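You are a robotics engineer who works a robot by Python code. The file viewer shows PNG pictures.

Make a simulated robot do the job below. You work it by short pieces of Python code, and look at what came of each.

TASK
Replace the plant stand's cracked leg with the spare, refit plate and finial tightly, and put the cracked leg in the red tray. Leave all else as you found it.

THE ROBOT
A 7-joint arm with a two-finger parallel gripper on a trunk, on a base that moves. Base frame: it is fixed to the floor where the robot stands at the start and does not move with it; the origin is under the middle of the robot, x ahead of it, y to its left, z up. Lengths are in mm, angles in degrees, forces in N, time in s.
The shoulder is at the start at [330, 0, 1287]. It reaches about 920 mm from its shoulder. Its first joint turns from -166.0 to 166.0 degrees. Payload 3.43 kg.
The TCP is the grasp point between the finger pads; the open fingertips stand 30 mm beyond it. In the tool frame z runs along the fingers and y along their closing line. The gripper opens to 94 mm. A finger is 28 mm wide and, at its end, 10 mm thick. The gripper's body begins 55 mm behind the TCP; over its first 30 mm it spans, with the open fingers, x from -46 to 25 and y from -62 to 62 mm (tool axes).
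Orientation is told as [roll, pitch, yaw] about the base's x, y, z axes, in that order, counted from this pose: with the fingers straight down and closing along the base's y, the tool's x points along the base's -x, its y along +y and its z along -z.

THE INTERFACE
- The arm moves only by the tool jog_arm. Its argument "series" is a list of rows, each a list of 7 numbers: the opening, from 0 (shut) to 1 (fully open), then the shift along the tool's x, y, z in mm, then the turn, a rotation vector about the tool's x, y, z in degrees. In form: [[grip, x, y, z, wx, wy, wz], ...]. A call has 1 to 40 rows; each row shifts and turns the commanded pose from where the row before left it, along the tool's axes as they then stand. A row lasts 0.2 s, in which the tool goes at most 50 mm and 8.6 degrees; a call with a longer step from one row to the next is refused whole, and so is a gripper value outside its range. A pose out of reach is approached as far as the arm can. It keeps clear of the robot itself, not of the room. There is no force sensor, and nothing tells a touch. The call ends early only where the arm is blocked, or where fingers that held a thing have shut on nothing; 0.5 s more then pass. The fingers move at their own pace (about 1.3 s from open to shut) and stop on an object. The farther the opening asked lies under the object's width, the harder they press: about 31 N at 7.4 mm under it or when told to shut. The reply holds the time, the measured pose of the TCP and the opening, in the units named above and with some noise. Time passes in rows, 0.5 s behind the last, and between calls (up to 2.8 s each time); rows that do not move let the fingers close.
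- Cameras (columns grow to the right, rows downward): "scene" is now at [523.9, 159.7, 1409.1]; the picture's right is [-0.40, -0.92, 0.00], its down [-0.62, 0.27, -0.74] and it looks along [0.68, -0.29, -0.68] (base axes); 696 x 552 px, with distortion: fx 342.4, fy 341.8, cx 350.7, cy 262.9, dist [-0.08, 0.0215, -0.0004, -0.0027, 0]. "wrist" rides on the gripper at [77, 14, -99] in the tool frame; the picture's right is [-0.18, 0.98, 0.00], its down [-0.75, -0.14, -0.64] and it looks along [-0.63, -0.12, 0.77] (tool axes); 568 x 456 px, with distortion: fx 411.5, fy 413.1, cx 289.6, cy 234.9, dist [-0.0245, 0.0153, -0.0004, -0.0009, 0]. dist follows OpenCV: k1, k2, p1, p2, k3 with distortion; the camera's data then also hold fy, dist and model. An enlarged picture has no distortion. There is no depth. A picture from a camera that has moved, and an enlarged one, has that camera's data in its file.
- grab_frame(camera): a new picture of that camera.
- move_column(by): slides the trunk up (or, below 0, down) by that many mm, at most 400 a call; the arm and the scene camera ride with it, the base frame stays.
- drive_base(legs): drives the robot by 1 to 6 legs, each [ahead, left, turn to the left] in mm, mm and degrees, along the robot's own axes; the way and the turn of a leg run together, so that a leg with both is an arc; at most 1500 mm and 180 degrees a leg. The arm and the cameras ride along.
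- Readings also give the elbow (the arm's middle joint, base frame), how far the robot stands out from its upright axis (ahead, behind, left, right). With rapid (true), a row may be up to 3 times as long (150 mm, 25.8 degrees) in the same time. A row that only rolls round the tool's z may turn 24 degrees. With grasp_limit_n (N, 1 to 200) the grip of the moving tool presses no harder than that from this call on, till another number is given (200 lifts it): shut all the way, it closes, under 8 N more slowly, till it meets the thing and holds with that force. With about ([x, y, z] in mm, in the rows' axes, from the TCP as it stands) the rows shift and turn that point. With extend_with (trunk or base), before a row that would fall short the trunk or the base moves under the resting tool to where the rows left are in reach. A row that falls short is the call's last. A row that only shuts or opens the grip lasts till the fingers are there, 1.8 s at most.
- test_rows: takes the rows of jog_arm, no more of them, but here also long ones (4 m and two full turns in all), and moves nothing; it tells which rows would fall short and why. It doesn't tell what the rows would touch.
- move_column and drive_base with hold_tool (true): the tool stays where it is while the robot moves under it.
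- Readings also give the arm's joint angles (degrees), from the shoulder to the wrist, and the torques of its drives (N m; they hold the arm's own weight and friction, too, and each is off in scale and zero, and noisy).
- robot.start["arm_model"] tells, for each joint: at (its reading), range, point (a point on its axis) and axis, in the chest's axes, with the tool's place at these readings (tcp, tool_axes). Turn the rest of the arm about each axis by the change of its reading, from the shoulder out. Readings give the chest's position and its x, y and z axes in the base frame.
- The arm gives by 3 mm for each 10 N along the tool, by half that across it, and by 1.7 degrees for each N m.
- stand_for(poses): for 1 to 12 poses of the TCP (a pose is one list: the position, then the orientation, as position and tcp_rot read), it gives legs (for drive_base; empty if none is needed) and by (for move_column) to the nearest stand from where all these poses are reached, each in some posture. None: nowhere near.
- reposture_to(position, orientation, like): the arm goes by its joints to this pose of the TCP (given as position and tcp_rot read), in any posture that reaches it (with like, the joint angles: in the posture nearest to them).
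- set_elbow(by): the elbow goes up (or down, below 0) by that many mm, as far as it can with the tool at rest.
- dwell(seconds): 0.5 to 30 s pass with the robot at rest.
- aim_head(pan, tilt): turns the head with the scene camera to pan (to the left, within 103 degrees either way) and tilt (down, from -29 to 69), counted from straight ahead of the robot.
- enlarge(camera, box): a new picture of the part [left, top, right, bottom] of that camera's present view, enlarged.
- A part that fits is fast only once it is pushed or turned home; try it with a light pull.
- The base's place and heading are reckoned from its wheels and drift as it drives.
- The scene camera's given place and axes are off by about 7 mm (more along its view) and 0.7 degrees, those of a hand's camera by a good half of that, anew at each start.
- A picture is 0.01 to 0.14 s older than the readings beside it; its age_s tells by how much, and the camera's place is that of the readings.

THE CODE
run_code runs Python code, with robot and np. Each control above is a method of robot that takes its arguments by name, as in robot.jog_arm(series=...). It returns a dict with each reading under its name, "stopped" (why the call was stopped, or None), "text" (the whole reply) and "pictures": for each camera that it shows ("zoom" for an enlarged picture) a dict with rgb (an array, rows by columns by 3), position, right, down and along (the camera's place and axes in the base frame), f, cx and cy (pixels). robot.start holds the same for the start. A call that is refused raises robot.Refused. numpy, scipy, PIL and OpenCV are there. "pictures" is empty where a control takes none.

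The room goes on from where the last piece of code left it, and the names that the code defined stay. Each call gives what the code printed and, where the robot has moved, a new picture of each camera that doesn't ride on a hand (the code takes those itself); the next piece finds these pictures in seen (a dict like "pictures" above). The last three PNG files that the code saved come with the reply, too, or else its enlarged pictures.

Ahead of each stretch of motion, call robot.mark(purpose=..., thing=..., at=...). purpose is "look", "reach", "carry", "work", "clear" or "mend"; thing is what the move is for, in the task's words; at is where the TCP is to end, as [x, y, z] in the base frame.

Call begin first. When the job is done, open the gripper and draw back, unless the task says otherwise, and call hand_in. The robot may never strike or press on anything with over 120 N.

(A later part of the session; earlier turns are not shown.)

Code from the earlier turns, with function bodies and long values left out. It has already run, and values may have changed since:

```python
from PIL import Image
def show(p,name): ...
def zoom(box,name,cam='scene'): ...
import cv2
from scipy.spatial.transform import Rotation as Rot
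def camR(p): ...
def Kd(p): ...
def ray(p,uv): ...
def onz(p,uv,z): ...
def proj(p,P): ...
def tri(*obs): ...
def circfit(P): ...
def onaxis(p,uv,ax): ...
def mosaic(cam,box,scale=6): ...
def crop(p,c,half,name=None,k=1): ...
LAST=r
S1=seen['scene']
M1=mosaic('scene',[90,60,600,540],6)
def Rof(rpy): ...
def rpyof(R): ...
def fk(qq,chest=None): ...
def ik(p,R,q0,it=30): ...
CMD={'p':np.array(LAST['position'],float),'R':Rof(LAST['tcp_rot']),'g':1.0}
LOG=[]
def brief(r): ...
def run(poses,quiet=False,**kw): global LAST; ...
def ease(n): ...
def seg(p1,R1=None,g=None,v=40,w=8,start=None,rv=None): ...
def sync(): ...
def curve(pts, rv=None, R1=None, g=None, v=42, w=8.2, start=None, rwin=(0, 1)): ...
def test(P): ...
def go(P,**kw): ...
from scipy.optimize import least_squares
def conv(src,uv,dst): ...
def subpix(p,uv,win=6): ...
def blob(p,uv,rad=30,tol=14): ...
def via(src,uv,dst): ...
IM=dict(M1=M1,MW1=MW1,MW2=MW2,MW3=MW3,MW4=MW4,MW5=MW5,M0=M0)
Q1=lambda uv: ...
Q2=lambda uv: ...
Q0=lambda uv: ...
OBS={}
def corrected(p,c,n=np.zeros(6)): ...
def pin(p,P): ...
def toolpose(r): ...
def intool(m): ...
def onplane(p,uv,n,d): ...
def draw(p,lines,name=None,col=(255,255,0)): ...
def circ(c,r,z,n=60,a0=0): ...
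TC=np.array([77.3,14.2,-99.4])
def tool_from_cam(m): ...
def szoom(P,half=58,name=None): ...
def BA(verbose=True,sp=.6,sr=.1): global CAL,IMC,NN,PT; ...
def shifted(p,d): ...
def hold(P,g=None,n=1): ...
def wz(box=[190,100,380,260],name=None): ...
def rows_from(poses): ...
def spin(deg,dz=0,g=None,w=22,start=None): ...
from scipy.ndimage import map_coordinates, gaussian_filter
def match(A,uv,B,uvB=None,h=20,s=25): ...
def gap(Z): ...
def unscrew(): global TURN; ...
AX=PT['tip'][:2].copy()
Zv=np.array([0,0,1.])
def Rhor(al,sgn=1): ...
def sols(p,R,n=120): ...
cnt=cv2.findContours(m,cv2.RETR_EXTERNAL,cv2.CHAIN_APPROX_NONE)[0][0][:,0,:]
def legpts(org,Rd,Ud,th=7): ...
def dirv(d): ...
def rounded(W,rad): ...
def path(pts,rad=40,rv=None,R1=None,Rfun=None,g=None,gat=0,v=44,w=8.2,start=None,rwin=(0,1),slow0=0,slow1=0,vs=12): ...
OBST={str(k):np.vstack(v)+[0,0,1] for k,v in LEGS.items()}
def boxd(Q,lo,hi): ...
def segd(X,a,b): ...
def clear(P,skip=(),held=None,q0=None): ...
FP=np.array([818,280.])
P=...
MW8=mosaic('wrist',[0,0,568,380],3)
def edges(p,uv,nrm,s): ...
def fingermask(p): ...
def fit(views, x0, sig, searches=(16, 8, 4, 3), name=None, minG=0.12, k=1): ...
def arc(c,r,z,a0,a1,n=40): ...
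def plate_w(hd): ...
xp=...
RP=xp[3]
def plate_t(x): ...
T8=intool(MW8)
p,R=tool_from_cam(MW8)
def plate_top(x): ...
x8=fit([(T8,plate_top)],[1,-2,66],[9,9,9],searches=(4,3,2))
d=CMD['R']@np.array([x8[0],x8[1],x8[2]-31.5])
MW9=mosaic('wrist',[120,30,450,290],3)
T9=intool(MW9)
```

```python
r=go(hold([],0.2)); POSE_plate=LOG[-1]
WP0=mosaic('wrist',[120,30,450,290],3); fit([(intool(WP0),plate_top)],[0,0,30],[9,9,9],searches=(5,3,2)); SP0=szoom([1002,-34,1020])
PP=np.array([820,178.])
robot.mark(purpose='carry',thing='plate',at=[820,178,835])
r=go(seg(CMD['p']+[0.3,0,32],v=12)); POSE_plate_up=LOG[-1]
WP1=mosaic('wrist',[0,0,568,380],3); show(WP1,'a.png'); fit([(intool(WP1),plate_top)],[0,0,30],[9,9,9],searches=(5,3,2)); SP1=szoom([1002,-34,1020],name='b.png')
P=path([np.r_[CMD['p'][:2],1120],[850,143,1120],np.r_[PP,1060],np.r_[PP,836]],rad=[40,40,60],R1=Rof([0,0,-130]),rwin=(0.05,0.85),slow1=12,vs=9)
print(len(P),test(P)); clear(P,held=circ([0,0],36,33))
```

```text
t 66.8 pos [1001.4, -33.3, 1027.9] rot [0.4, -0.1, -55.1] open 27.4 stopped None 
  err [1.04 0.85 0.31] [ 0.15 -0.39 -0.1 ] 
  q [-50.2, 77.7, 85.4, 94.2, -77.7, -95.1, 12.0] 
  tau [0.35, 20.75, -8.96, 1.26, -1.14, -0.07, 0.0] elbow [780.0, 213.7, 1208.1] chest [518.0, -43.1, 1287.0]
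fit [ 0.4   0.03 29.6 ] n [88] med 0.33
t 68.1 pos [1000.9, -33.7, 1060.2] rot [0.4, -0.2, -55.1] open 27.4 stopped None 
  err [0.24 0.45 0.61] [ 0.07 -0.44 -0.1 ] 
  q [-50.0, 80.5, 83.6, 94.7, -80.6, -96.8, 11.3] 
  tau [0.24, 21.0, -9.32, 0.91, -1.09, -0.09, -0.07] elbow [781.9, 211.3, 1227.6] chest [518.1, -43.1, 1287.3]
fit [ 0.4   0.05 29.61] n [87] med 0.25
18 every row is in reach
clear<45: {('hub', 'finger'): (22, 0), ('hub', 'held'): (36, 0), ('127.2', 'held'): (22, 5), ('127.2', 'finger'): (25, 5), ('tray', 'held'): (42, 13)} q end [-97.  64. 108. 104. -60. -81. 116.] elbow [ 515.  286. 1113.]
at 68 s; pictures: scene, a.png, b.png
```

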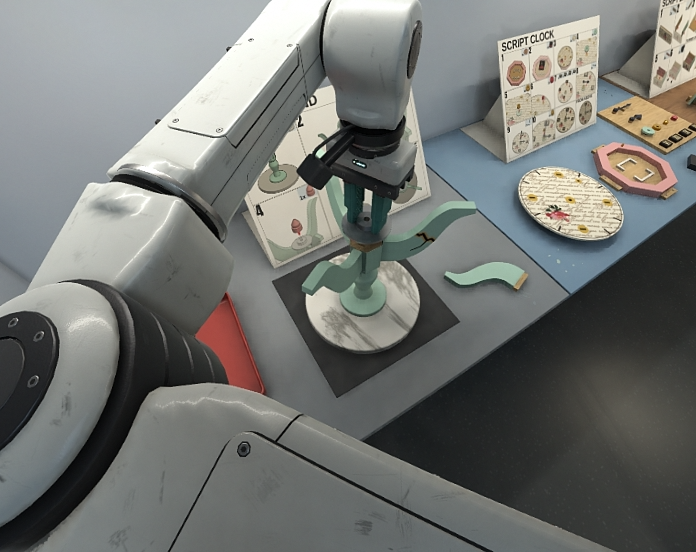

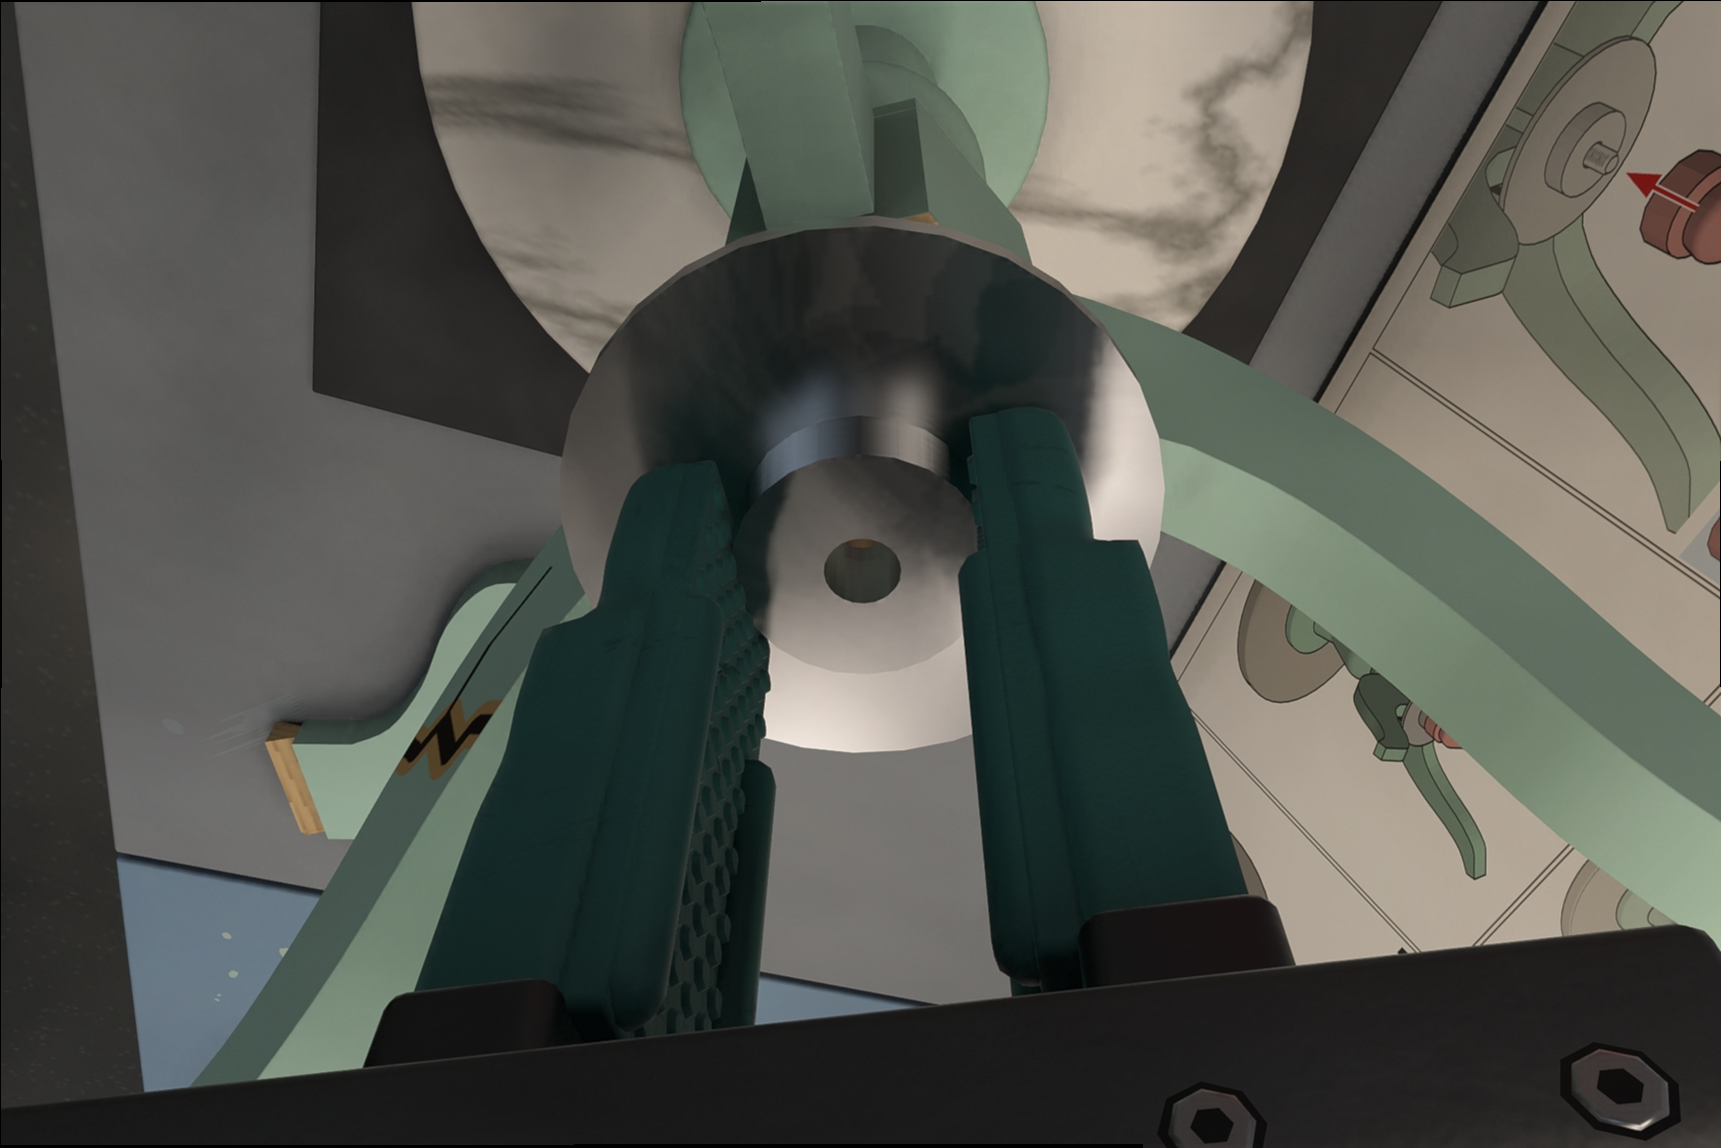

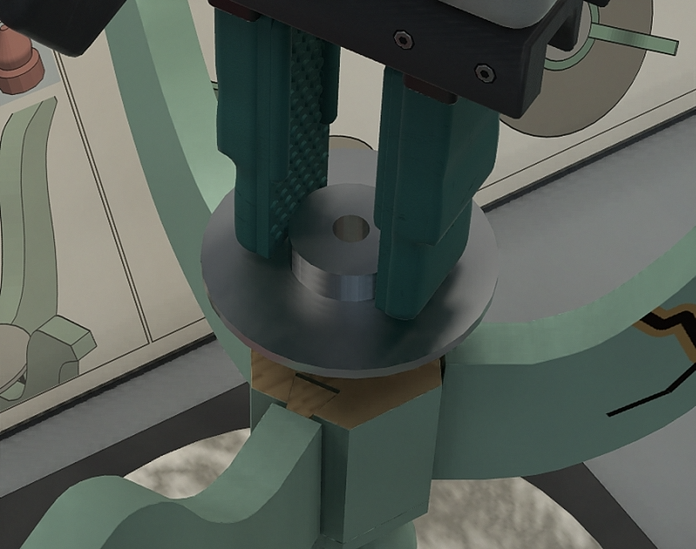

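```python
P=path([np.r_[CMD['p'][:2],1120],[850,143,1120],np.r_[PP,1060],np.r_[PP,835]],rad=[40,40,60],R1=Rof([0,0,-130]),rwin=(0.05,0.85),slow1=12,vs=9)
r=go(P); POSE_ppark=LOG[-1]
z=wz([0,0,568,456],name='a.png'); print(tool_from_cam(z)[0])
SH0=mosaic('scene',[290,135,490,330],6); crop(SH0,pin(corrected(SH0,CAL['scene']),[1000,-42,995])[0],(170,140),'b.png',k=3);
```

```text
t 71.9 pos [822.7, 177.3, 835.2] rot [0.1, 0.1, -130.1] open 27.4 stopped None 
  err [ 2.7 -0.7  0.2] [ 0.01 -0.14 -0.1 ] 
  q [-95.6, 65.5, 109.2, 103.3, -61.2, -78.6, 115.1] 
  tau [-0.19, 15.64, -7.51, 3.52, -0.96, 0.15, -0.03] elbow [519.5, 291.7, 1122.6] chest [517.3, -43.4, 1287.5]
[822.33 177.88 834.86]
at 72 s; pictures: scene, a.png, b.png
```

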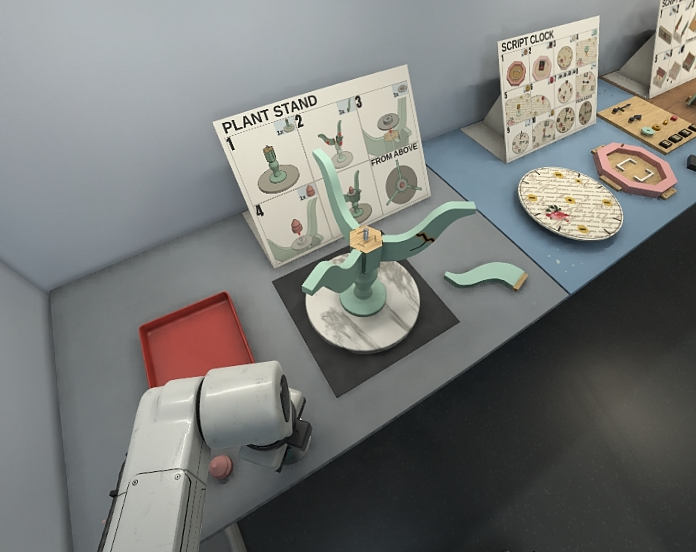

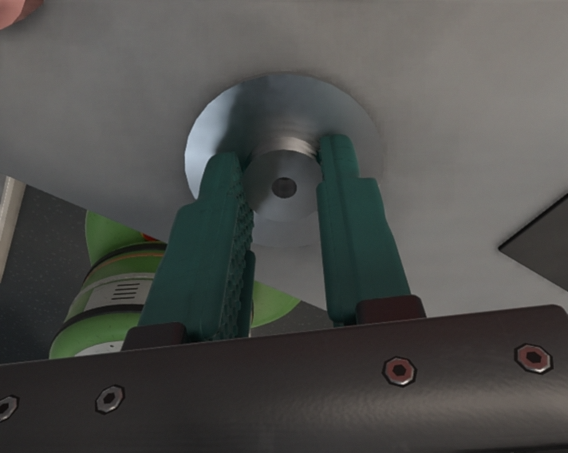

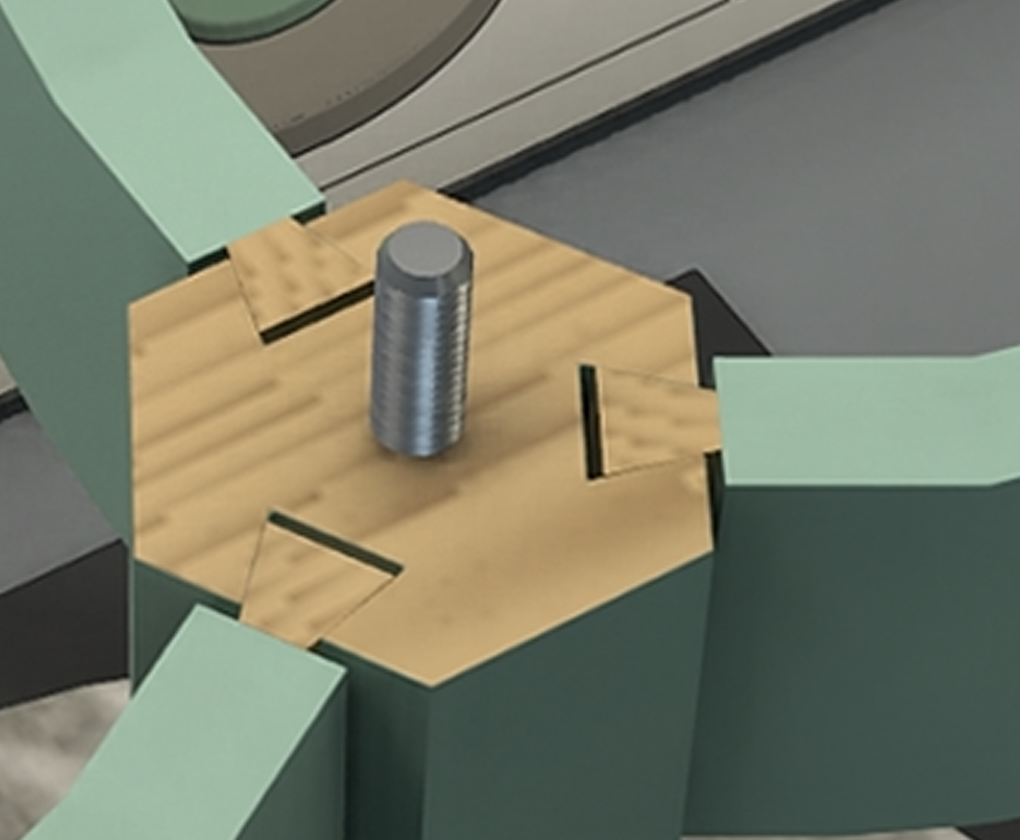

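```python
SHc=corrected(SH0,CAL['scene']); cH=crop(SHc,pin(SHc,[1000,-42,995])[0],(170,140),k=3)
ZH=995.5
hx=np.array([onz(cH,uv,ZH) for uv in [(692,296),(713,549),(432,686),(135,555),(128,304),(402,180)]]); c=hx.mean(0); print(c,np.linalg.norm(hx-c,axis=1),np.degrees(np.arctan2(*(hx-c)[:,1::-1].T)))
TH=np.radians(-112.8); Rv=dirv(-112.8); Nv=np.cross(Rv,Zv)
for n,uv in dict(slot_a=(579,365),slot_b=(588,479),dt_a=(596,368),dt_b=(605,476),neck_a=(717,392),neck_b=(721,451),sh_a=(714,358),sh_b=(726,485),face_b=(705,455)).items():
    X=onz(cH,uv,ZH)-c; print(n,round(X@Rv,2),round(X@Nv,2))
print('stud',onaxis(cH,(424,249),c[:2]))
AL=13; GR=np.array([27.9,-21.6]); DZ=24
PG=np.r_[AX,ZH]+(24.6+GR[0])*Rv+GR[1]*Zv+DZ*Nv; RG=Rhor(AL); print(PG,rpyof(RG))
OBST['finial']=np.vstack([circ([821,280],16,z,12) for z in(805,820,843)]); OBST['plate']=np.vstack([circ([822,178],36,806,24),circ([822,178],15,816,12)])
def Rblend(Ra,Rb):
    rv=Rot.from_matrix(Rb@Ra.T).as_rotvec(); return lambda a:Rot.from_rotvec(rv*a).as_matrix()@Ra
print(np.degrees(Rot.from_matrix(RG@CMD['R'].T).magnitude()))
P0=hold([],0.45)
P=path([np.r_[PP,905],PG+135*Nv+[0,0,-12],PG+60*Nv],rad=[50,50],R1=RG,rwin=(0.08,0.86),g=0.76,gat=0.2,start=P0[-1])
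print(len(P),test(P0+P+seg(PG,start=P[-1])))
qq=np.array(LAST['joint angles'])
for p,R,g in P: qq=ik(p,R,qq); J=fk(qq)[2]; print(p.round(),R[:,2],qq.round(),J[3].round(),J[5].round(),(p+R@TC).round())
clear(P)
```

```text
[1002.64  -34.4   995.5 ] [27.82 27.69 27.75 27.55 27.78 27.6 ] [ -82.94 -142.87  157.32   96.9    37.37  -22.56]
slot_a 14.02 -6.3
slot_b 14.05 6.19
dt_a 15.44 -5.94
dt_b 15.49 5.9
neck_a 25.5 -3.1
neck_b 25.37 3.36
sh_a 25.51 -6.87
sh_b 25.53 7.05
face_b 24.0 3.77
stud [1002.72  -34.25 1017.61]
[960.09 -73.27 973.9 ] [-90.   13.   67.2]
158.77048635139553
23 every row is in reach
[820. 178. 850.] [-0.  0. -1.] [-96.  67. 108. 105. -62. -80. 114.] [ 519.  294. 1130.] [ 820.  178. 1055.] [881. 228. 950.]
[820. 177. 868.] [ 0.03  0.04 -1.  ] [-96.  69. 108. 109. -61. -80. 114.] [ 517.  300. 1142.] [ 813.  169. 1073.] [880. 220. 972.]
[820. 174. 881.] [ 0.1   0.11 -0.99] [-97.  71. 109. 115. -56. -79. 114.] [ 514.  305. 1154.] [ 799.  150. 1084.] [877. 202. 991.]
[821. 168. 893.] [ 0.18  0.18 -0.97] [-97.  73. 110. 120. -51. -79. 114.] [ 513.  308. 1164.] [ 784.  131. 1091.] [ 872.  182. 1008.]
[821. 160. 903.] [ 0.26  0.23 -0.94] [-96.  74. 111. 125. -45. -78. 113.] [ 514.  311. 1172.] [ 768.  112. 1095.] [ 866.  160. 1022.]
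[822. 149. 911.] [ 0.34  0.28 -0.9 ] [-96.  75. 112. 130. -38. -79. 113.] [ 517.  313. 1177.] [ 752.   92. 1095.] [ 859.  135. 1031.]
[823. 137. 916.] [ 0.43  0.31 -0.85] [-95.  75. 115. 134. -30. -79. 113.] [ 521.  313. 1179.] [ 736.   74. 1091.] [ 850.  111. 1037.]
[824. 125. 920.] [ 0.51  0.33 -0.79] [-94.  76. 118. 138. -22. -80. 113.] [ 527.  313. 1179.] [ 720.   57. 1083.] [ 841.   86. 1040.]
[825. 112. 924.] [ 0.59  0.34 -0.73] [-93.  76. 121. 141. -14. -81. 114.] [ 533.  312. 1177.] [ 704.   43. 1074.] [ 830.   63. 1041.]
[826.  99. 928.] [ 0.67  0.33 -0.67] [-92.  76. 125. 144.  -5. -82. 115.] [ 539.  311. 1175.] [ 689.   31. 1064.] [ 818.   41. 1040.]
[827.  87. 931.] [ 0.74  0.31 -0.6 ] [-90.  76. 129. 146.   4. -83. 117.] [ 546.  310. 1173.] [ 676.   22. 1053.] [ 807.   21. 1038.]
[828.  74. 935.] [ 0.8   0.28 -0.52] [-89.  76. 133. 148.  13. -83. 119.] [ 552.  309. 1172.] [ 664.   16. 1042.] [ 794.    3. 1034.]
[829.  61. 938.] [ 0.86  0.24 -0.45] [-87.  76. 138. 148.  22. -83. 121.] [ 560.  308. 1170.] [ 653.   12. 1031.] [ 782.  -13. 1029.]
[830.  49. 942.] [ 0.91  0.19 -0.38] [-86.  76. 142. 149.  31. -83. 123.] [ 568.  307. 1170.] [ 644.   10. 1020.] [ 770.  -28. 1023.]
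[831.  36. 946.] [ 0.94  0.12 -0.31] [-84.  76. 146. 149.  39. -83. 126.] [ 576.  306. 1171.] [ 638.   11. 1009.] [ 759.  -40. 1017.]
[832.  23. 949.] [ 0.97  0.05 -0.24] [-82.  77. 149. 148.  46. -82. 128.] [ 586.  304. 1172.] [634.  13. 999.] [ 749.  -50. 1010.]
[835.  11. 953.] [ 0.98 -0.03 -0.18] [-80.  77. 152. 147.  53. -80. 131.] [ 596.  303. 1175.] [633.  17. 990.] [ 740.  -58. 1002.]
[839.  -1. 956.] [ 0.99 -0.11 -0.12] [-78.  78. 154. 146.  59. -79. 133.] [ 609.  301. 1180.] [637.  22. 982.] [735. -64. 994.]
[845. -12. 960.] [ 0.98 -0.2  -0.07] [-76.  79. 155. 145.  64. -77. 135.] [ 624.  299. 1187.] [645.  29. 975.] [734. -67. 986.]
[853. -22. 963.] [ 0.96 -0.29 -0.03] [-73.  81. 155. 143.  68. -75. 136.] [ 639.  297. 1196.] [657.  38. 970.] [736. -67. 978.]
[863. -30. 966.] [ 0.92 -0.38 -0.  ] [-70.  83. 155. 141.  72. -72. 137.] [ 656.  293. 1207.] [674.  48. 966.] [741. -65. 970.]
[891. -44. 971.] [ 0.92 -0.39 -0.  ] [-67.  83. 150. 139.  66. -71. 138.] [ 676.  284. 1208.] [702.  35. 972.] [769. -78. 975.]
[905. -50. 974.] [ 0.92 -0.39 -0.  ] [-66.  83. 148. 138.  64. -71. 138.] [ 686.  279. 1208.] [716.  30. 974.] [783. -84. 977.]
clear<45: {('tray', 'finger'): (44, 0), ('plate', 'finger'): (4, 0), ('127.2', 'cam'): (22, 6), ('hub', 'finger'): (35, 22)} q end [-66.  83. 148. 138.  64. -71. 138.] elbow [ 686.  279. 1208.]
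at 72 s; pictures: scene
```

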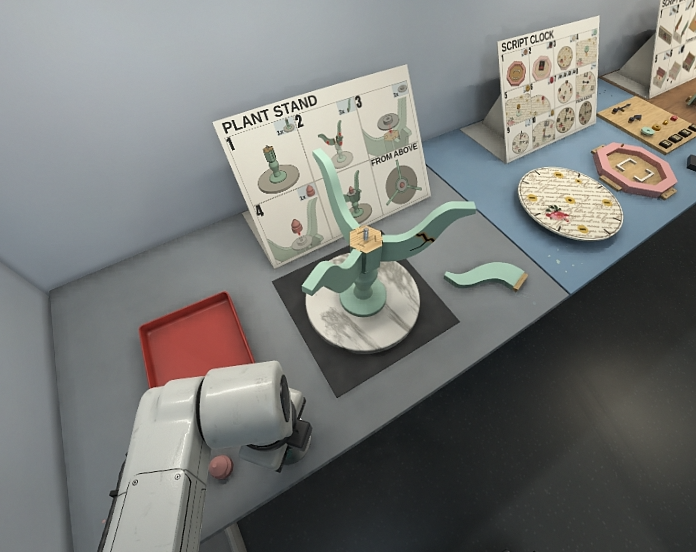

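```python
P=path([np.r_[PP,875],[806,110,888],PG+132*Nv+[0,0,-35],PG+55*Nv],rad=[22,40,50],R1=RG,rwin=(0.08,0.88),g=0.76,gat=0.2,start=P0[-1])
print(len(P),test(P0+P+seg(PG,start=P[-1]))); clear(P)
X=OBST['127.2']; dmin=min(boxd((X-p)@R,[30,-15,-135],[110,45,-80]) for p,R,g in P); assert dmin>33,dmin
robot.mark(purpose='clear',thing='plate',at=[820,178,875])
go(P0); WP_park=wz([120,30,450,290])
robot.mark(purpose='reach',thing='cracked leg',at=list(PG))
r=go(P)
MW10=mosaic('wrist',[0,0,568,380],3); show(MW10,'a.png'); p,R=tool_from_cam(MW10); print(p-CMD['p'],Rot.from_matrix(R@RG.T).as_rotvec(degrees=True))
```

```text
23 every row is in reach
clear<45: {('tray', 'finger'): (44, 0), ('plate', 'finger'): (4, 0), ('127.2', 'cam'): (33, 5), ('hub', 'finger'): (31, 22), ('-112.8', 'finger'): (42, 22)} q end [-58.  86. 151. 138.  62. -78. 134.] elbow [ 727.  259. 1228.]
Traceback (most recent call last):
  File "code40", line 4, in <module>
    X=OBST['127.2']; dmin=min(boxd((X-p)@R,[30,-15,-135],[110,45,-80]) for p,R,g in P); assert dmin>33,dmin
                                                                                               ^^^^^^^
AssertionError: 32.988240333476035
at 72 s; pictures: scene
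```

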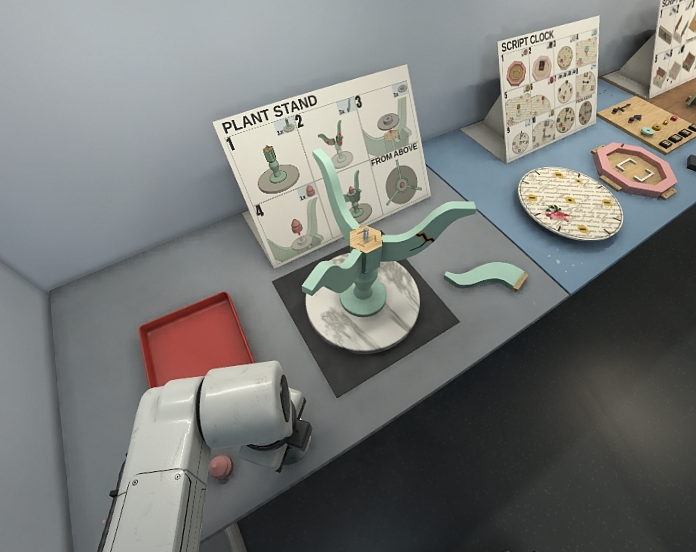

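```python
robot.mark(purpose='clear',thing='plate',at=[820,178,875])
go(P0); WP_park=wz([120,30,450,290])
robot.mark(purpose='reach',thing='cracked leg',at=list(PG))
r=go(P)
MW10=mosaic('wrist',[0,0,568,380],3); show(MW10,'a.png'); p,R=tool_from_cam(MW10); print(p-CMD['p'],Rot.from_matrix(R@RG.T).as_rotvec(degrees=True))
```

```text
t 72.7 pos [822.8, 177.4, 834.7] rot [0.2, 0.0, -130.1] open 42.5 stopped None 
  err [ 2.8 -0.6 -0.3] [-0.13 -0.15 -0.1 ] 
  q [-95.7, 65.4, 109.2, 103.2, -61.2, -78.5, 115.2] 
  tau [0.25, 16.18, -7.78, 3.71, -1.03, -0.08, -0.06] elbow [520.2, 292.5, 1124.5] chest [517.4, -43.4, 1287.4]
t 77.8 pos [911.4, -52.0, 974.9] rot [-90.3, 12.8, 67.0] open 71.8 stopped None 
  err [ 2.02 -0.04  1.  ] [ 0.07 -0.35 -0.13] 
  q [-96.2, 62.0, 134.2, 137.4, 57.6, -32.2, 159.1] 
  tau [0.09, 11.46, -5.66, 7.24, 0.51, -0.35, -0.04] elbow [510.7, 275.0, 1089.2] chest [517.3, -43.5, 1287.0]
[ 2.52 -0.44  1.48] [ 0.18 -0.39 -0.22]
at 78 s; pictures: scene, a.png
```

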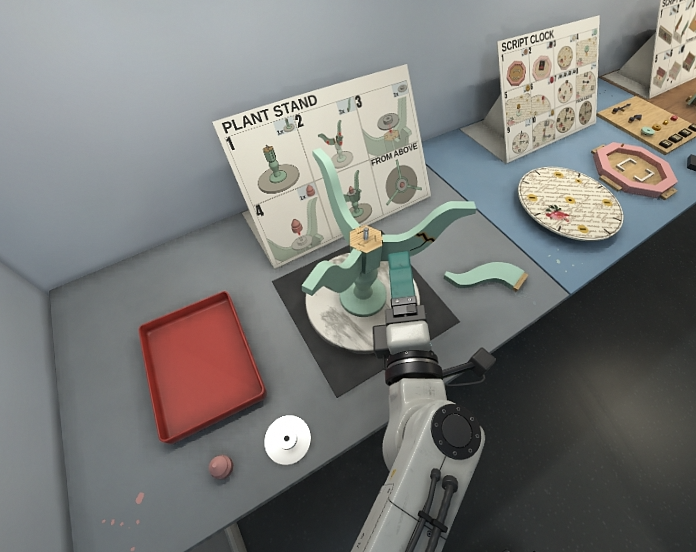

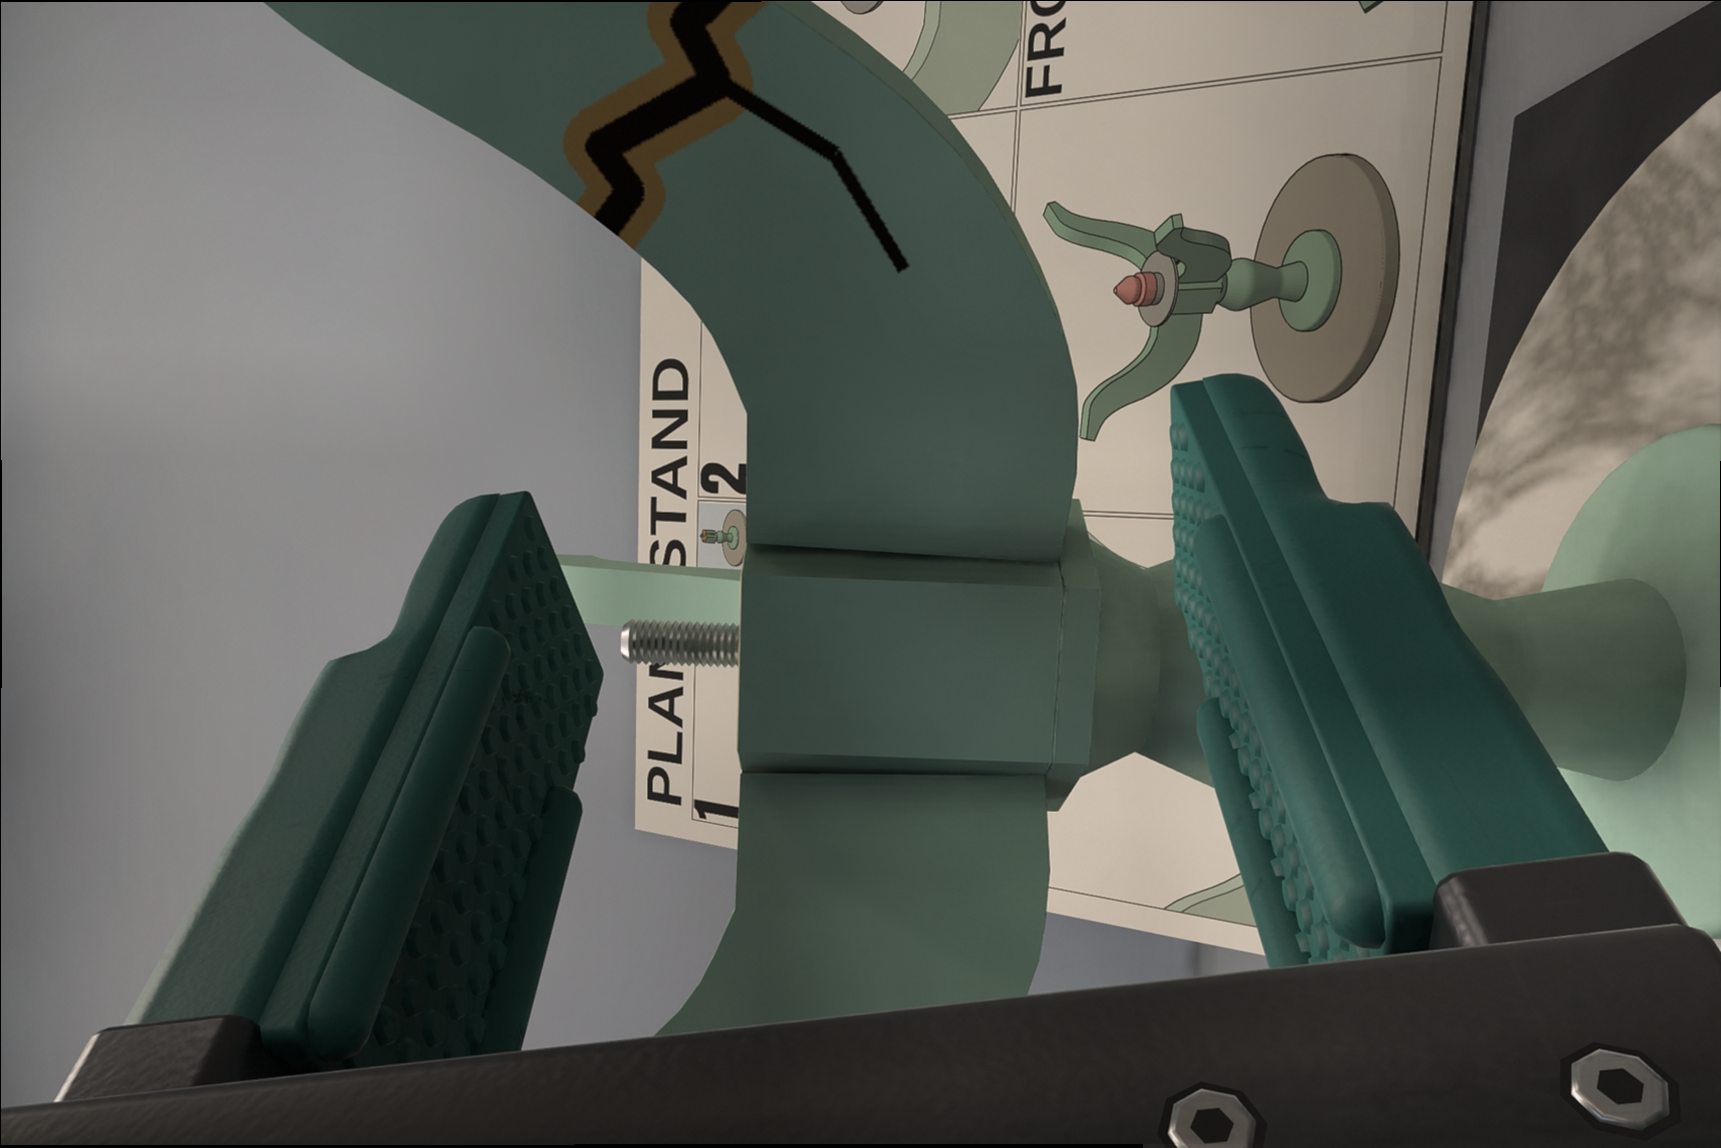

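```python
IM['MW10']=MW10; IM['SH0']=SH0; IM['WP1']=WP1; IM['MW8']=MW8
H=lambda uv:conv(cH,uv,SH0)
def carry(k,src,dst):
    g=pin(corrected(IM[dst],CAL[IM[dst]['cam']]),PT[k])[0]; u,sc=match(IM[src],OBS[k][src],IM[dst],uvB=g,h=14,s=14); print(k,dst,(u-g).round(1),round(sc,2)); OBS[k][dst]=tuple(u)
for k in ['La','Lb','Lc','mat2','Cn','Cf','crack','sp_tip']: carry(k,'M1','SH0')
OBS['crack']['MW10']=(904,269.5); OBS['crack']['WP1']=(551,567)
OBS['stud']=dict(SH0=H((424,249)),MW10=(621.5,641.5),MW8=blob(MW8,(848,457),40,25))
OBS['shtop']=dict(SH0=H((726,485)),MW10=(747,543.5))
OBS['kink']=dict(SH0=H((992,485)),MW10=(747,412))
OBS['frameBR']=dict(M1=Q1((926,255.5)),MW10=(1442,51.5),MW8=(1031,911))
OBS['sheetTL']=dict(M1=subpix(M1,via(S1,(212,120),M1),10),MW10=subpix(MW10,(635,829)))
OBS['mat2']['MW8']=subpix(MW8,(316,376),9); OBS['mat2']['WP1']=subpix(WP1,(314,390),9)
OBS['sp_bot']['MW8']=subpix(MW8,(331,821),5); OBS['sp_bot']['WP1']=subpix(WP1,(328,838),5)
BA(sp=.7)
```

```text
La SH0 [-0.  -0.2] 0.98
Lb SH0 [-0.2 -0.4] 0.97
Lc SH0 [-0.1  0.1] 0.99
mat2 SH0 [ 1.  -0.7] 0.97
Cn SH0 [ 0.4 -2.2] 0.94
Cf SH0 [ 0.2 -1.3] 0.97
crack SH0 [-0.2 -0.2] 0.98
sp_tip SH0 [ 1.  -0.1] 0.97
cost 973.4118770649923 {'scene': array([ 5.3 , -6.29,  3.1 , -0.28, -0.9 , -0.42]), 'wrist': array([ 0.15,  1.51, -0.03,  0.38,  0.65, -1.13])} [1.23 1.27 1.69 0.13 0.16 0.14 0.58 0.79 1.14 0.09 0.11 0.16]
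M1 [-0.04  0.03 -0.07 -0.04 -0.01  0.03]
MW1 [ 0.11 -0.88 -0.17 -0.06 -0.02 -0.19]
MW2 [-0.16 -0.7   0.56 -0.12 -0.03 -0.16]
MW3 [-1.56 -2.05  0.12  0.06 -0.31  0.01]
MW4 [ 0.19 -0.04  0.04 -0.09 -0.07 -0.02]
MW5 [ 0.06 -0.3  -0.81  0.11 -0.02 -0.05]
M0 [ 1.84 -4.31  0.37  0.1   0.02  0.01]
MW6 [ 0.66 -0.21  0.1  -0.05  0.09 -0.05]
MW7 [-1.93  0.85  0.18  0.05  0.05  0.09]
MW10 [  0.18  11.03   0.23 -17.44  -0.05  -6.14]
SH0 [ 0.02 -0.13 -0.2  -0.03  0.    0.01]
WP1 [-0.11 -0.26 -0.24  0.11 -0.13  0.09]
MW8 [ 3.57  5.88 -0.15 -0.22  0.35  0.13]
tip [1002.45  -33.47 1050.31] [0.8, 2.1, 0.1, 0.4, 0.7, 0.2]
La [ 916.94   86.38 1066.79] [0.2, 0.9, 0.4, 0.8, 0.2]
Lb [ 906.01   77.83 1066.71] [0.1, 0.8, 0.3, 0.2, 0.7, 0.1]
Lc [ 905.06   79.16 1056.78] [0.3, 0.5, 0.3]
Ld [ 915.89   87.76 1056.8 ] [0.5, 0.4, 0.0]
mat1 [850.72  81.32 806.97] [1.8, 0.8, 1.3, 1.8, 1.3]
mat2 [ 889.2  -184.77  807.27] [0.8, 1.0, 0.9, 1.9, 0.3, 1.9, 0.4, 6.5, 1.6]
mat3 [1118.08  119.8   806.41] [1.3, 2.1, 1.0, 1.3, 1.4]
crack [970.86 -95.63 975.19] [1.2, 0.4, 1.1, 1.6, 65.5, 0.5]
spot [825.23 403.22 805.24] [0.3, 0.1, 0.2, 0.1, 0.3]
spot2 [808.91 442.3  805.37] [0.4, 0.2, 0.2, 0.2, 0.2]
sp_tip [ 993.52 -216.08  818.71] [0.4, 0.2, 0.2, 0.6]
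sp_top [ 907.64 -322.5   818.7 ] [0.7, 1.8, 0.5]
sp_bot [ 928.88 -368.18  817.78] [0.2, 1.1, 0.2, 1.2, 0.4]
Cn [ 941.53 -168.17 1065.72] [0.3, 0.3, 0.5]
Cf [ 954.03 -172.73 1066.02] [0.0, 0.1, 0.1]
crackB [983.87 -99.96 976.58] [0.4, 0.4]
stud [1008.95  -36.7  1004.19] [21.0, 20.0, 0.8]
shtop [994.19 -58.61 987.29] [1.0, 0.6]
kink [981.26 -77.84 993.18] [3.7, 1.3]
frameBR [1183.55 -258.25  851.11] [42.9, 9.5, 1.4]
sheetTL [1406.14  129.15 1011.03] [0.5, 0.9]
at 78 s; pictures: none, as the robot has not moved
```

```python
del OBS['frameBR']['MW10']; OBS['frameM']=dict(M1=Q1((654,380)),MW10=(1442,54.5))
BA(sp=.7)
```

```text
cost 20.111651559056778 {'scene': array([-0.98, -3.  ,  3.9 , -0.16, -0.16,  0.06]), 'wrist': array([ 0.91, -1.89,  1.66,  0.08,  0.28, -0.3 ])} [0.83 0.99 1.41 0.11 0.1  0.1  0.41 0.55 0.96 0.06 0.07 0.08]
M1 [ 0.15  0.1   0.08 -0.    0.01  0.02]
MW1 [ 0.13 -0.07 -0.29  0.    0.01  0.01]
MW2 [-0.22 -0.04  0.12 -0.01  0.02 -0.02]
MW3 [ 0.2  -0.09 -0.21 -0.04 -0.03 -0.01]
MW4 [ 0.31  0.37  0.51  0.   -0.01  0.04]
MW5 [-0.12 -0.04 -0.77  0.01 -0.04 -0.01]
M0 [ 1.   -1.02  0.21 -0.01  0.03  0.  ]
MW6 [ 0.27 -0.47  0.11 -0.06  0.02  0.01]
MW7 [-0.28  0.47  0.34  0.04  0.    0.03]
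MW10 [ 0.21  0.38  0.05  0.06 -0.04 -0.1 ]
SH0 [-0.11 -0.08 -0.27  0.02 -0.04 -0.02]
WP1 [-0.19 -0.14  0.09 -0.06  0.02  0.  ]
MW8 [-0.38 -0.37 -0.05 -0.05  0.01  0.06]
tip [1002.5   -33.91 1046.38] [0.4, 1.1, 0.2, 0.0, 0.5, 0.1]
La [ 918.09   88.14 1062.68] [0.2, 0.6, 0.3, 1.0, 0.2]
Lb [ 906.95   79.71 1062.66] [0.1, 1.0, 0.4, 0.3, 0.5, 0.3]
Lc [ 906.01   81.03 1052.72] [0.4, 0.4, 0.1]
Ld [ 917.04   89.49 1052.62] [0.4, 0.4, 0.1]
mat1 [851.03  82.5  802.52] [0.2, 0.3, 0.5, 0.4, 0.7]
mat2 [ 886.06 -185.06  803.69] [0.3, 0.3, 0.4, 0.7, 0.2, 0.5, 0.5, 0.2, 0.6]
mat3 [1119.05  117.39  803.42] [0.7, 1.0, 0.1, 0.5, 0.6]
crack [969.39 -95.67 971.64] [0.5, 1.0, 0.3, 0.3, 0.2, 0.1]
spot [829.83 405.44 800.49] [0.1, 0.1, 0.2, 0.1, 0.1]
spot2 [814.07 444.79 800.53] [0.1, 0.1, 0.1, 0.2, 0.1]
sp_tip [ 990.58 -218.24  814.88] [0.0, 0.3, 0.3, 0.2]
sp_top [ 902.65 -323.93  815.38] [0.6, 2.1, 0.4]
sp_bot [ 923.01 -369.62  815.33] [0.2, 0.5, 0.2, 0.3, 0.1]
Cn [ 939.34 -168.38 1062.52] [0.5, 0.3, 0.5]
Cf [ 951.87 -173.17 1062.84] [0.1, 0.1, 0.1]
crackB [ 982.06 -101.    971.66] [0.2, 0.1]
stud [1002.34  -33.91 1016.91] [1.2, 0.8, 0.1]
shtop [986.37 -54.75 993.93] [0.5, 0.3]
kink [977.87 -75.44 993.38] [0.2, 0.1]
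frameBR [1203.13 -302.8   813.86] [0.2, 0.2]
sheetTL [1295.72  123.25 1068.58] [0.6, 0.9]
frameM [1187.3  -171.73  811.7 ] [0.3, 0.2]
at 78 s; pictures: none, as the robot has not moved
```

```python
AX=np.array([1002.4,-33.9]); ZH=993.9; ZT=801.0; ZL=815.2; C1=IMC['M1']
# sub-pixel outline of the spare's upper face
uv=np.array([Q2(u) for u in cnt],float); from scipy.ndimage import gaussian_filter1d as g1
us=g1(uv,5,axis=0,mode='wrap'); t=np.roll(us,-3,0)-np.roll(us,3,0); n=np.c_[-t[:,1],t[:,0]]/np.linalg.norm(t,axis=1)[:,None]
d,G=edges(C1,us,n,2.5); us=g1(us+n*d[:,None],3,axis=0,mode='wrap')[::8]
O=np.array([onz(C1,u,ZL) for u in us]); top=onz(C1,Q2((925,392)),ZL); bot=onz(C1,Q2((1060,209)),ZL)
Us=(top-bot)/np.linalg.norm(top-bot); Rs_=np.cross(Us,Zv); PR=np.c_[(O-top)@Rs_,(O-top)@Us]
m=(abs(PR[:,0])<1)&(PR[:,1]<-3)&(PR[:,1]>-47); a=np.polyfit(PR[m,1],PR[m,0],1); m2=(abs(PR[:,1])<1)&(PR[:,0]>2)&(PR[:,0]<20); b=np.polyfit(PR[m2,0],PR[m2,1],1)
m3=(PR[:,1]>70)&(PR[:,0]>95)&(PR[:,0]<119); print(a,b,np.polyfit(PR[m3,0],PR[m3,1],1),PR[:,1].min(),PR.max(0))
PROF=PR-[a[1],np.polyval(b,10)]; SP_top=top+a[1]*Rs_+np.polyval(b,10)*Us
def truetool(c):
    T=intool(c); R=camR(c)@camR(T).T; return c['position']-R@T['position'],R
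p,R=truetool(IMC['MW10']); PG=np.r_[AX,ZH]+(24.6+GR[0])*Rv+GR[1]*Zv+DZ*Nv
er=Rot.from_matrix(R@RG.T).as_rotvec(degrees=True); print(p-CMD['p'],er,PG)
OFFH=p-CMD['p']; RGc=RG@R.T@CMD['R']
r=go(path([PG-OFFH+25*Nv,PG-OFFH],R1=RGc,g=0.7,v=16))
FL=np.array([Rv,Zv,Nv]).T   # leg frame axes: out, up, toward the hand
LEG0_R=RG.T@FL; LEG0_p=RG.T@(np.r_[AX,ZH]+24.6*Rv-PG)
def legpose(x): return LEG0_p+LEG0_R@x[:3],LEG0_R@Rot.from_rotvec(x[3:6],degrees=True).as_matrix()
def leg_t(x):
    p,R=legpose(x); return [p+np.c_[PROF,np.full(len(PROF),7)]@R.T]
MW11=mosaic('wrist',[0,0,568,380],3); show(MW11,'b.png'); x11=fit([(intool(MW11),leg_t)],np.zeros(6),[5,5,5,.3,.3,2],name='a.png')
```

```text
[0.   0.03] [-0.    0.14] [-0.  72.1] -49.6588618882793 [122.73  71.9 ]
[ 2.79 -0.26  1.66] [ 0.24 -0.43 -0.31] [959.93 -73.   972.3 ]
t 79.2 pos [959.0, -72.8, 971.8] rot [-89.7, 13.3, 67.7] open 65.5 stopped None 
  err [ 1.86 -0.06  1.16] [ 0.08 -0.04  0.12] 
  q [-86.5, 59.3, 126.8, 131.8, 49.8, -34.6, 162.6] 
  tau [0.3, 11.14, -6.49, 6.36, 0.46, -0.28, -0.06] elbow [568.5, 260.7, 1078.0] chest [518.8, -42.8, 1288.8]
fit [ 0.47 -0.23  0.06  0.28  0.31 -1.63] n [171] med 0.19
at 79 s; pictures: scene, b.png, a.png
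```

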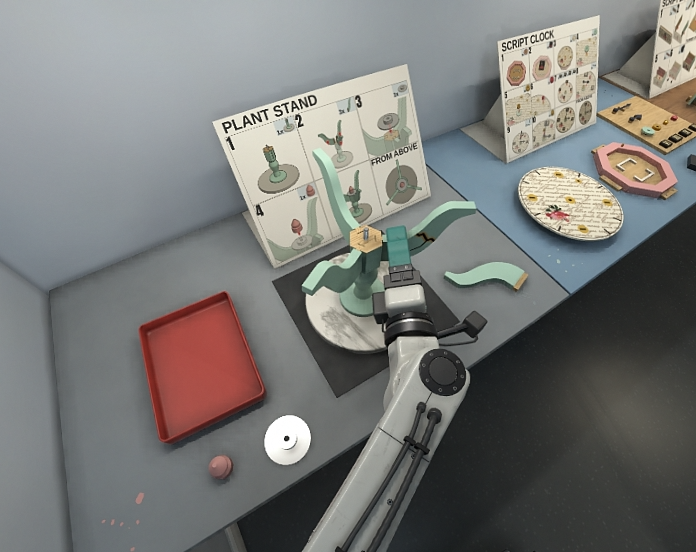

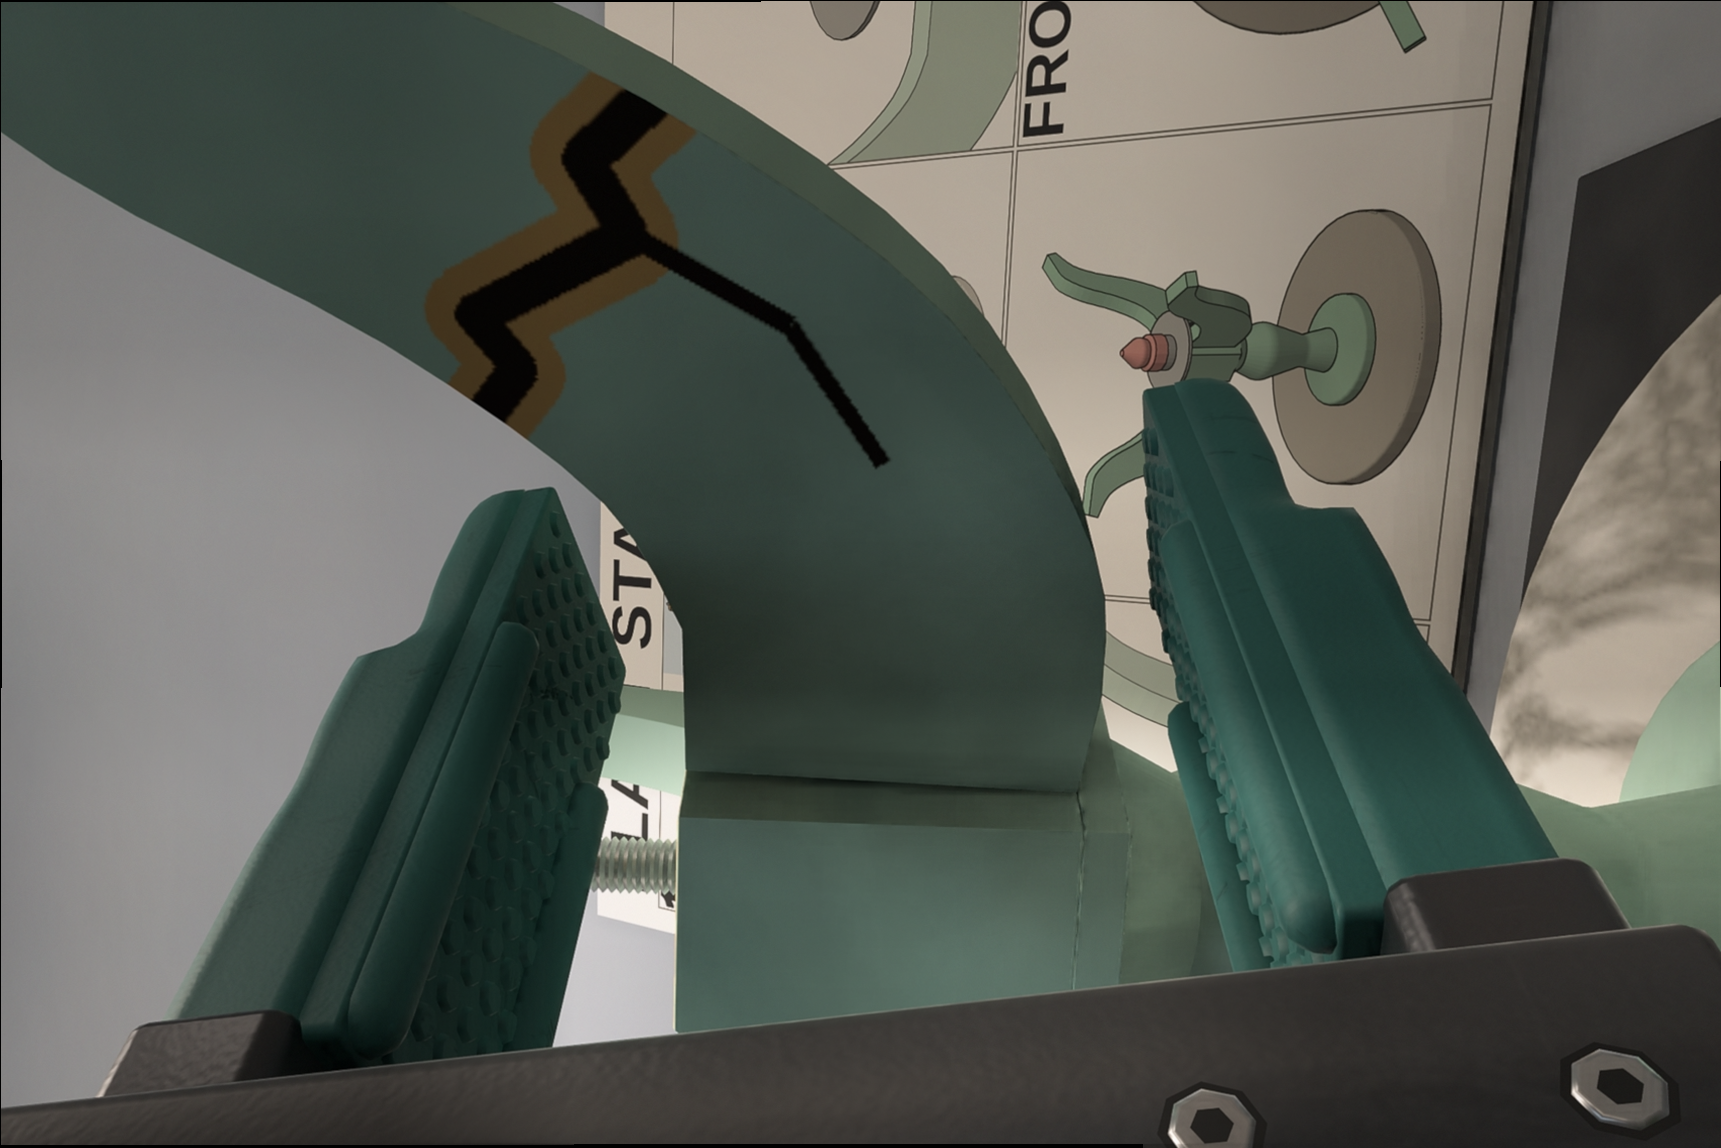

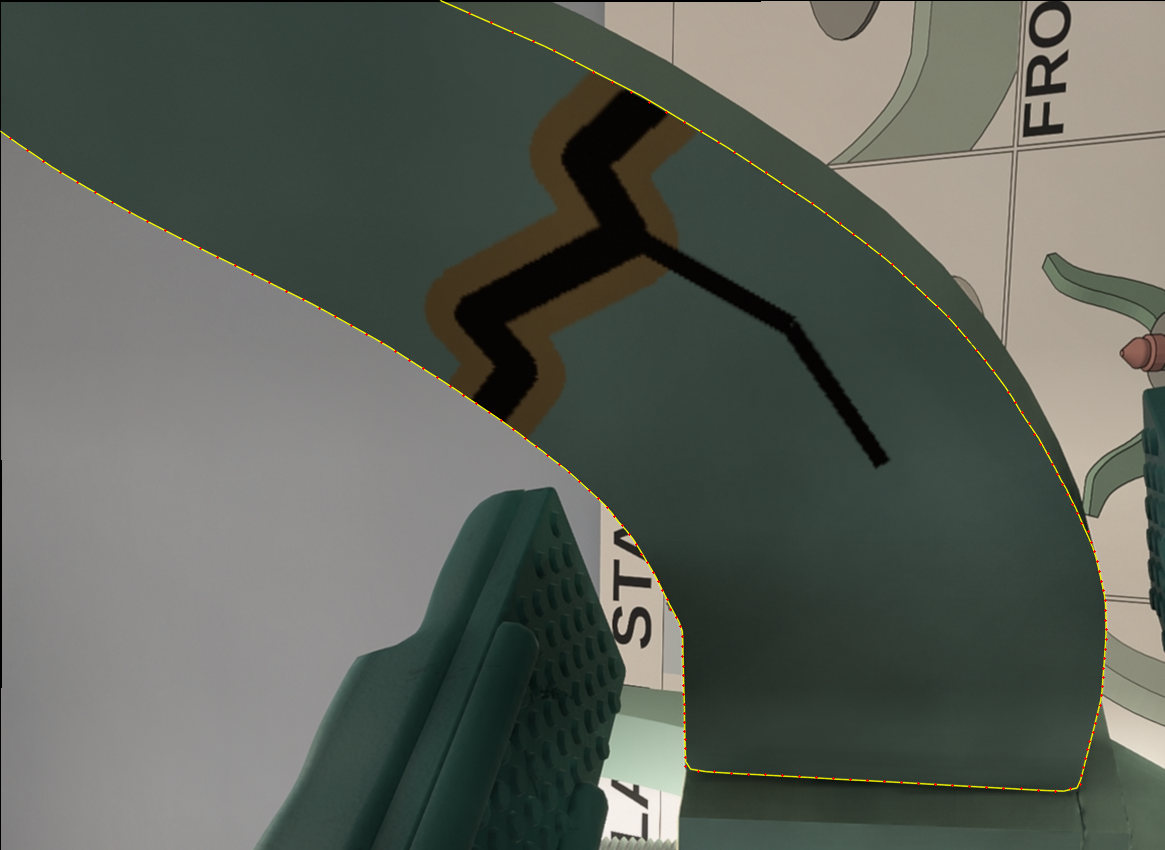

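```python
r=go(hold([],0.44)); POSE_leg=LOG[-1]
WL0=mosaic('wrist',[0,0,568,380],3); xl0=fit([(intool(WL0),leg_t)],np.zeros(6),[5,5,5,1,1,2]); SL0=szoom([995,-50,1010],name='a.png')
robot.mark(purpose='work',thing='cracked leg',at=list(PG+[0,0,58]))
r=go(seg(CMD['p']+[0,0,12],v=6))
SL1=szoom([995,-50,1010],name='b.png'); z=wz([0,0,568,456],name='c.png')
```

```text
t 79.9 pos [959.2, -72.7, 971.4] rot [-89.7, 13.3, 67.7] open 50.1 stopped None 
  err [2.06 0.04 0.76] [ 0.08 -0.04  0.12] 
  q [-86.5, 59.3, 126.8, 131.7, 49.8, -34.6, 162.5] 
  tau [0.11, 11.41, -6.61, 6.98, 0.53, -0.15, -0.07] elbow [565.5, 261.1, 1079.2] chest [518.7, -42.8, 1288.8]
fit [ 0.7   0.76  0.28  0.13  0.48 -1.53] n [129] med 0.17
t 80.8 pos [959.0, -71.8, 982.2] rot [-89.7, 13.3, 67.6] open 50.1 stopped None 
  err [ 1.86  0.94 -0.44] [ 0.08 -0.04  0.02] 
  q [-83.5, 62.8, 126.7, 133.3, 49.4, -38.6, 160.2] 
  tau [-0.23, 11.68, -6.45, 5.99, 0.73, -0.3, -0.08] elbow [585.4, 271.4, 1099.0] chest [518.7, -42.9, 1289.2]
at 81 s; pictures: scene, a.png, b.png, c.png
```

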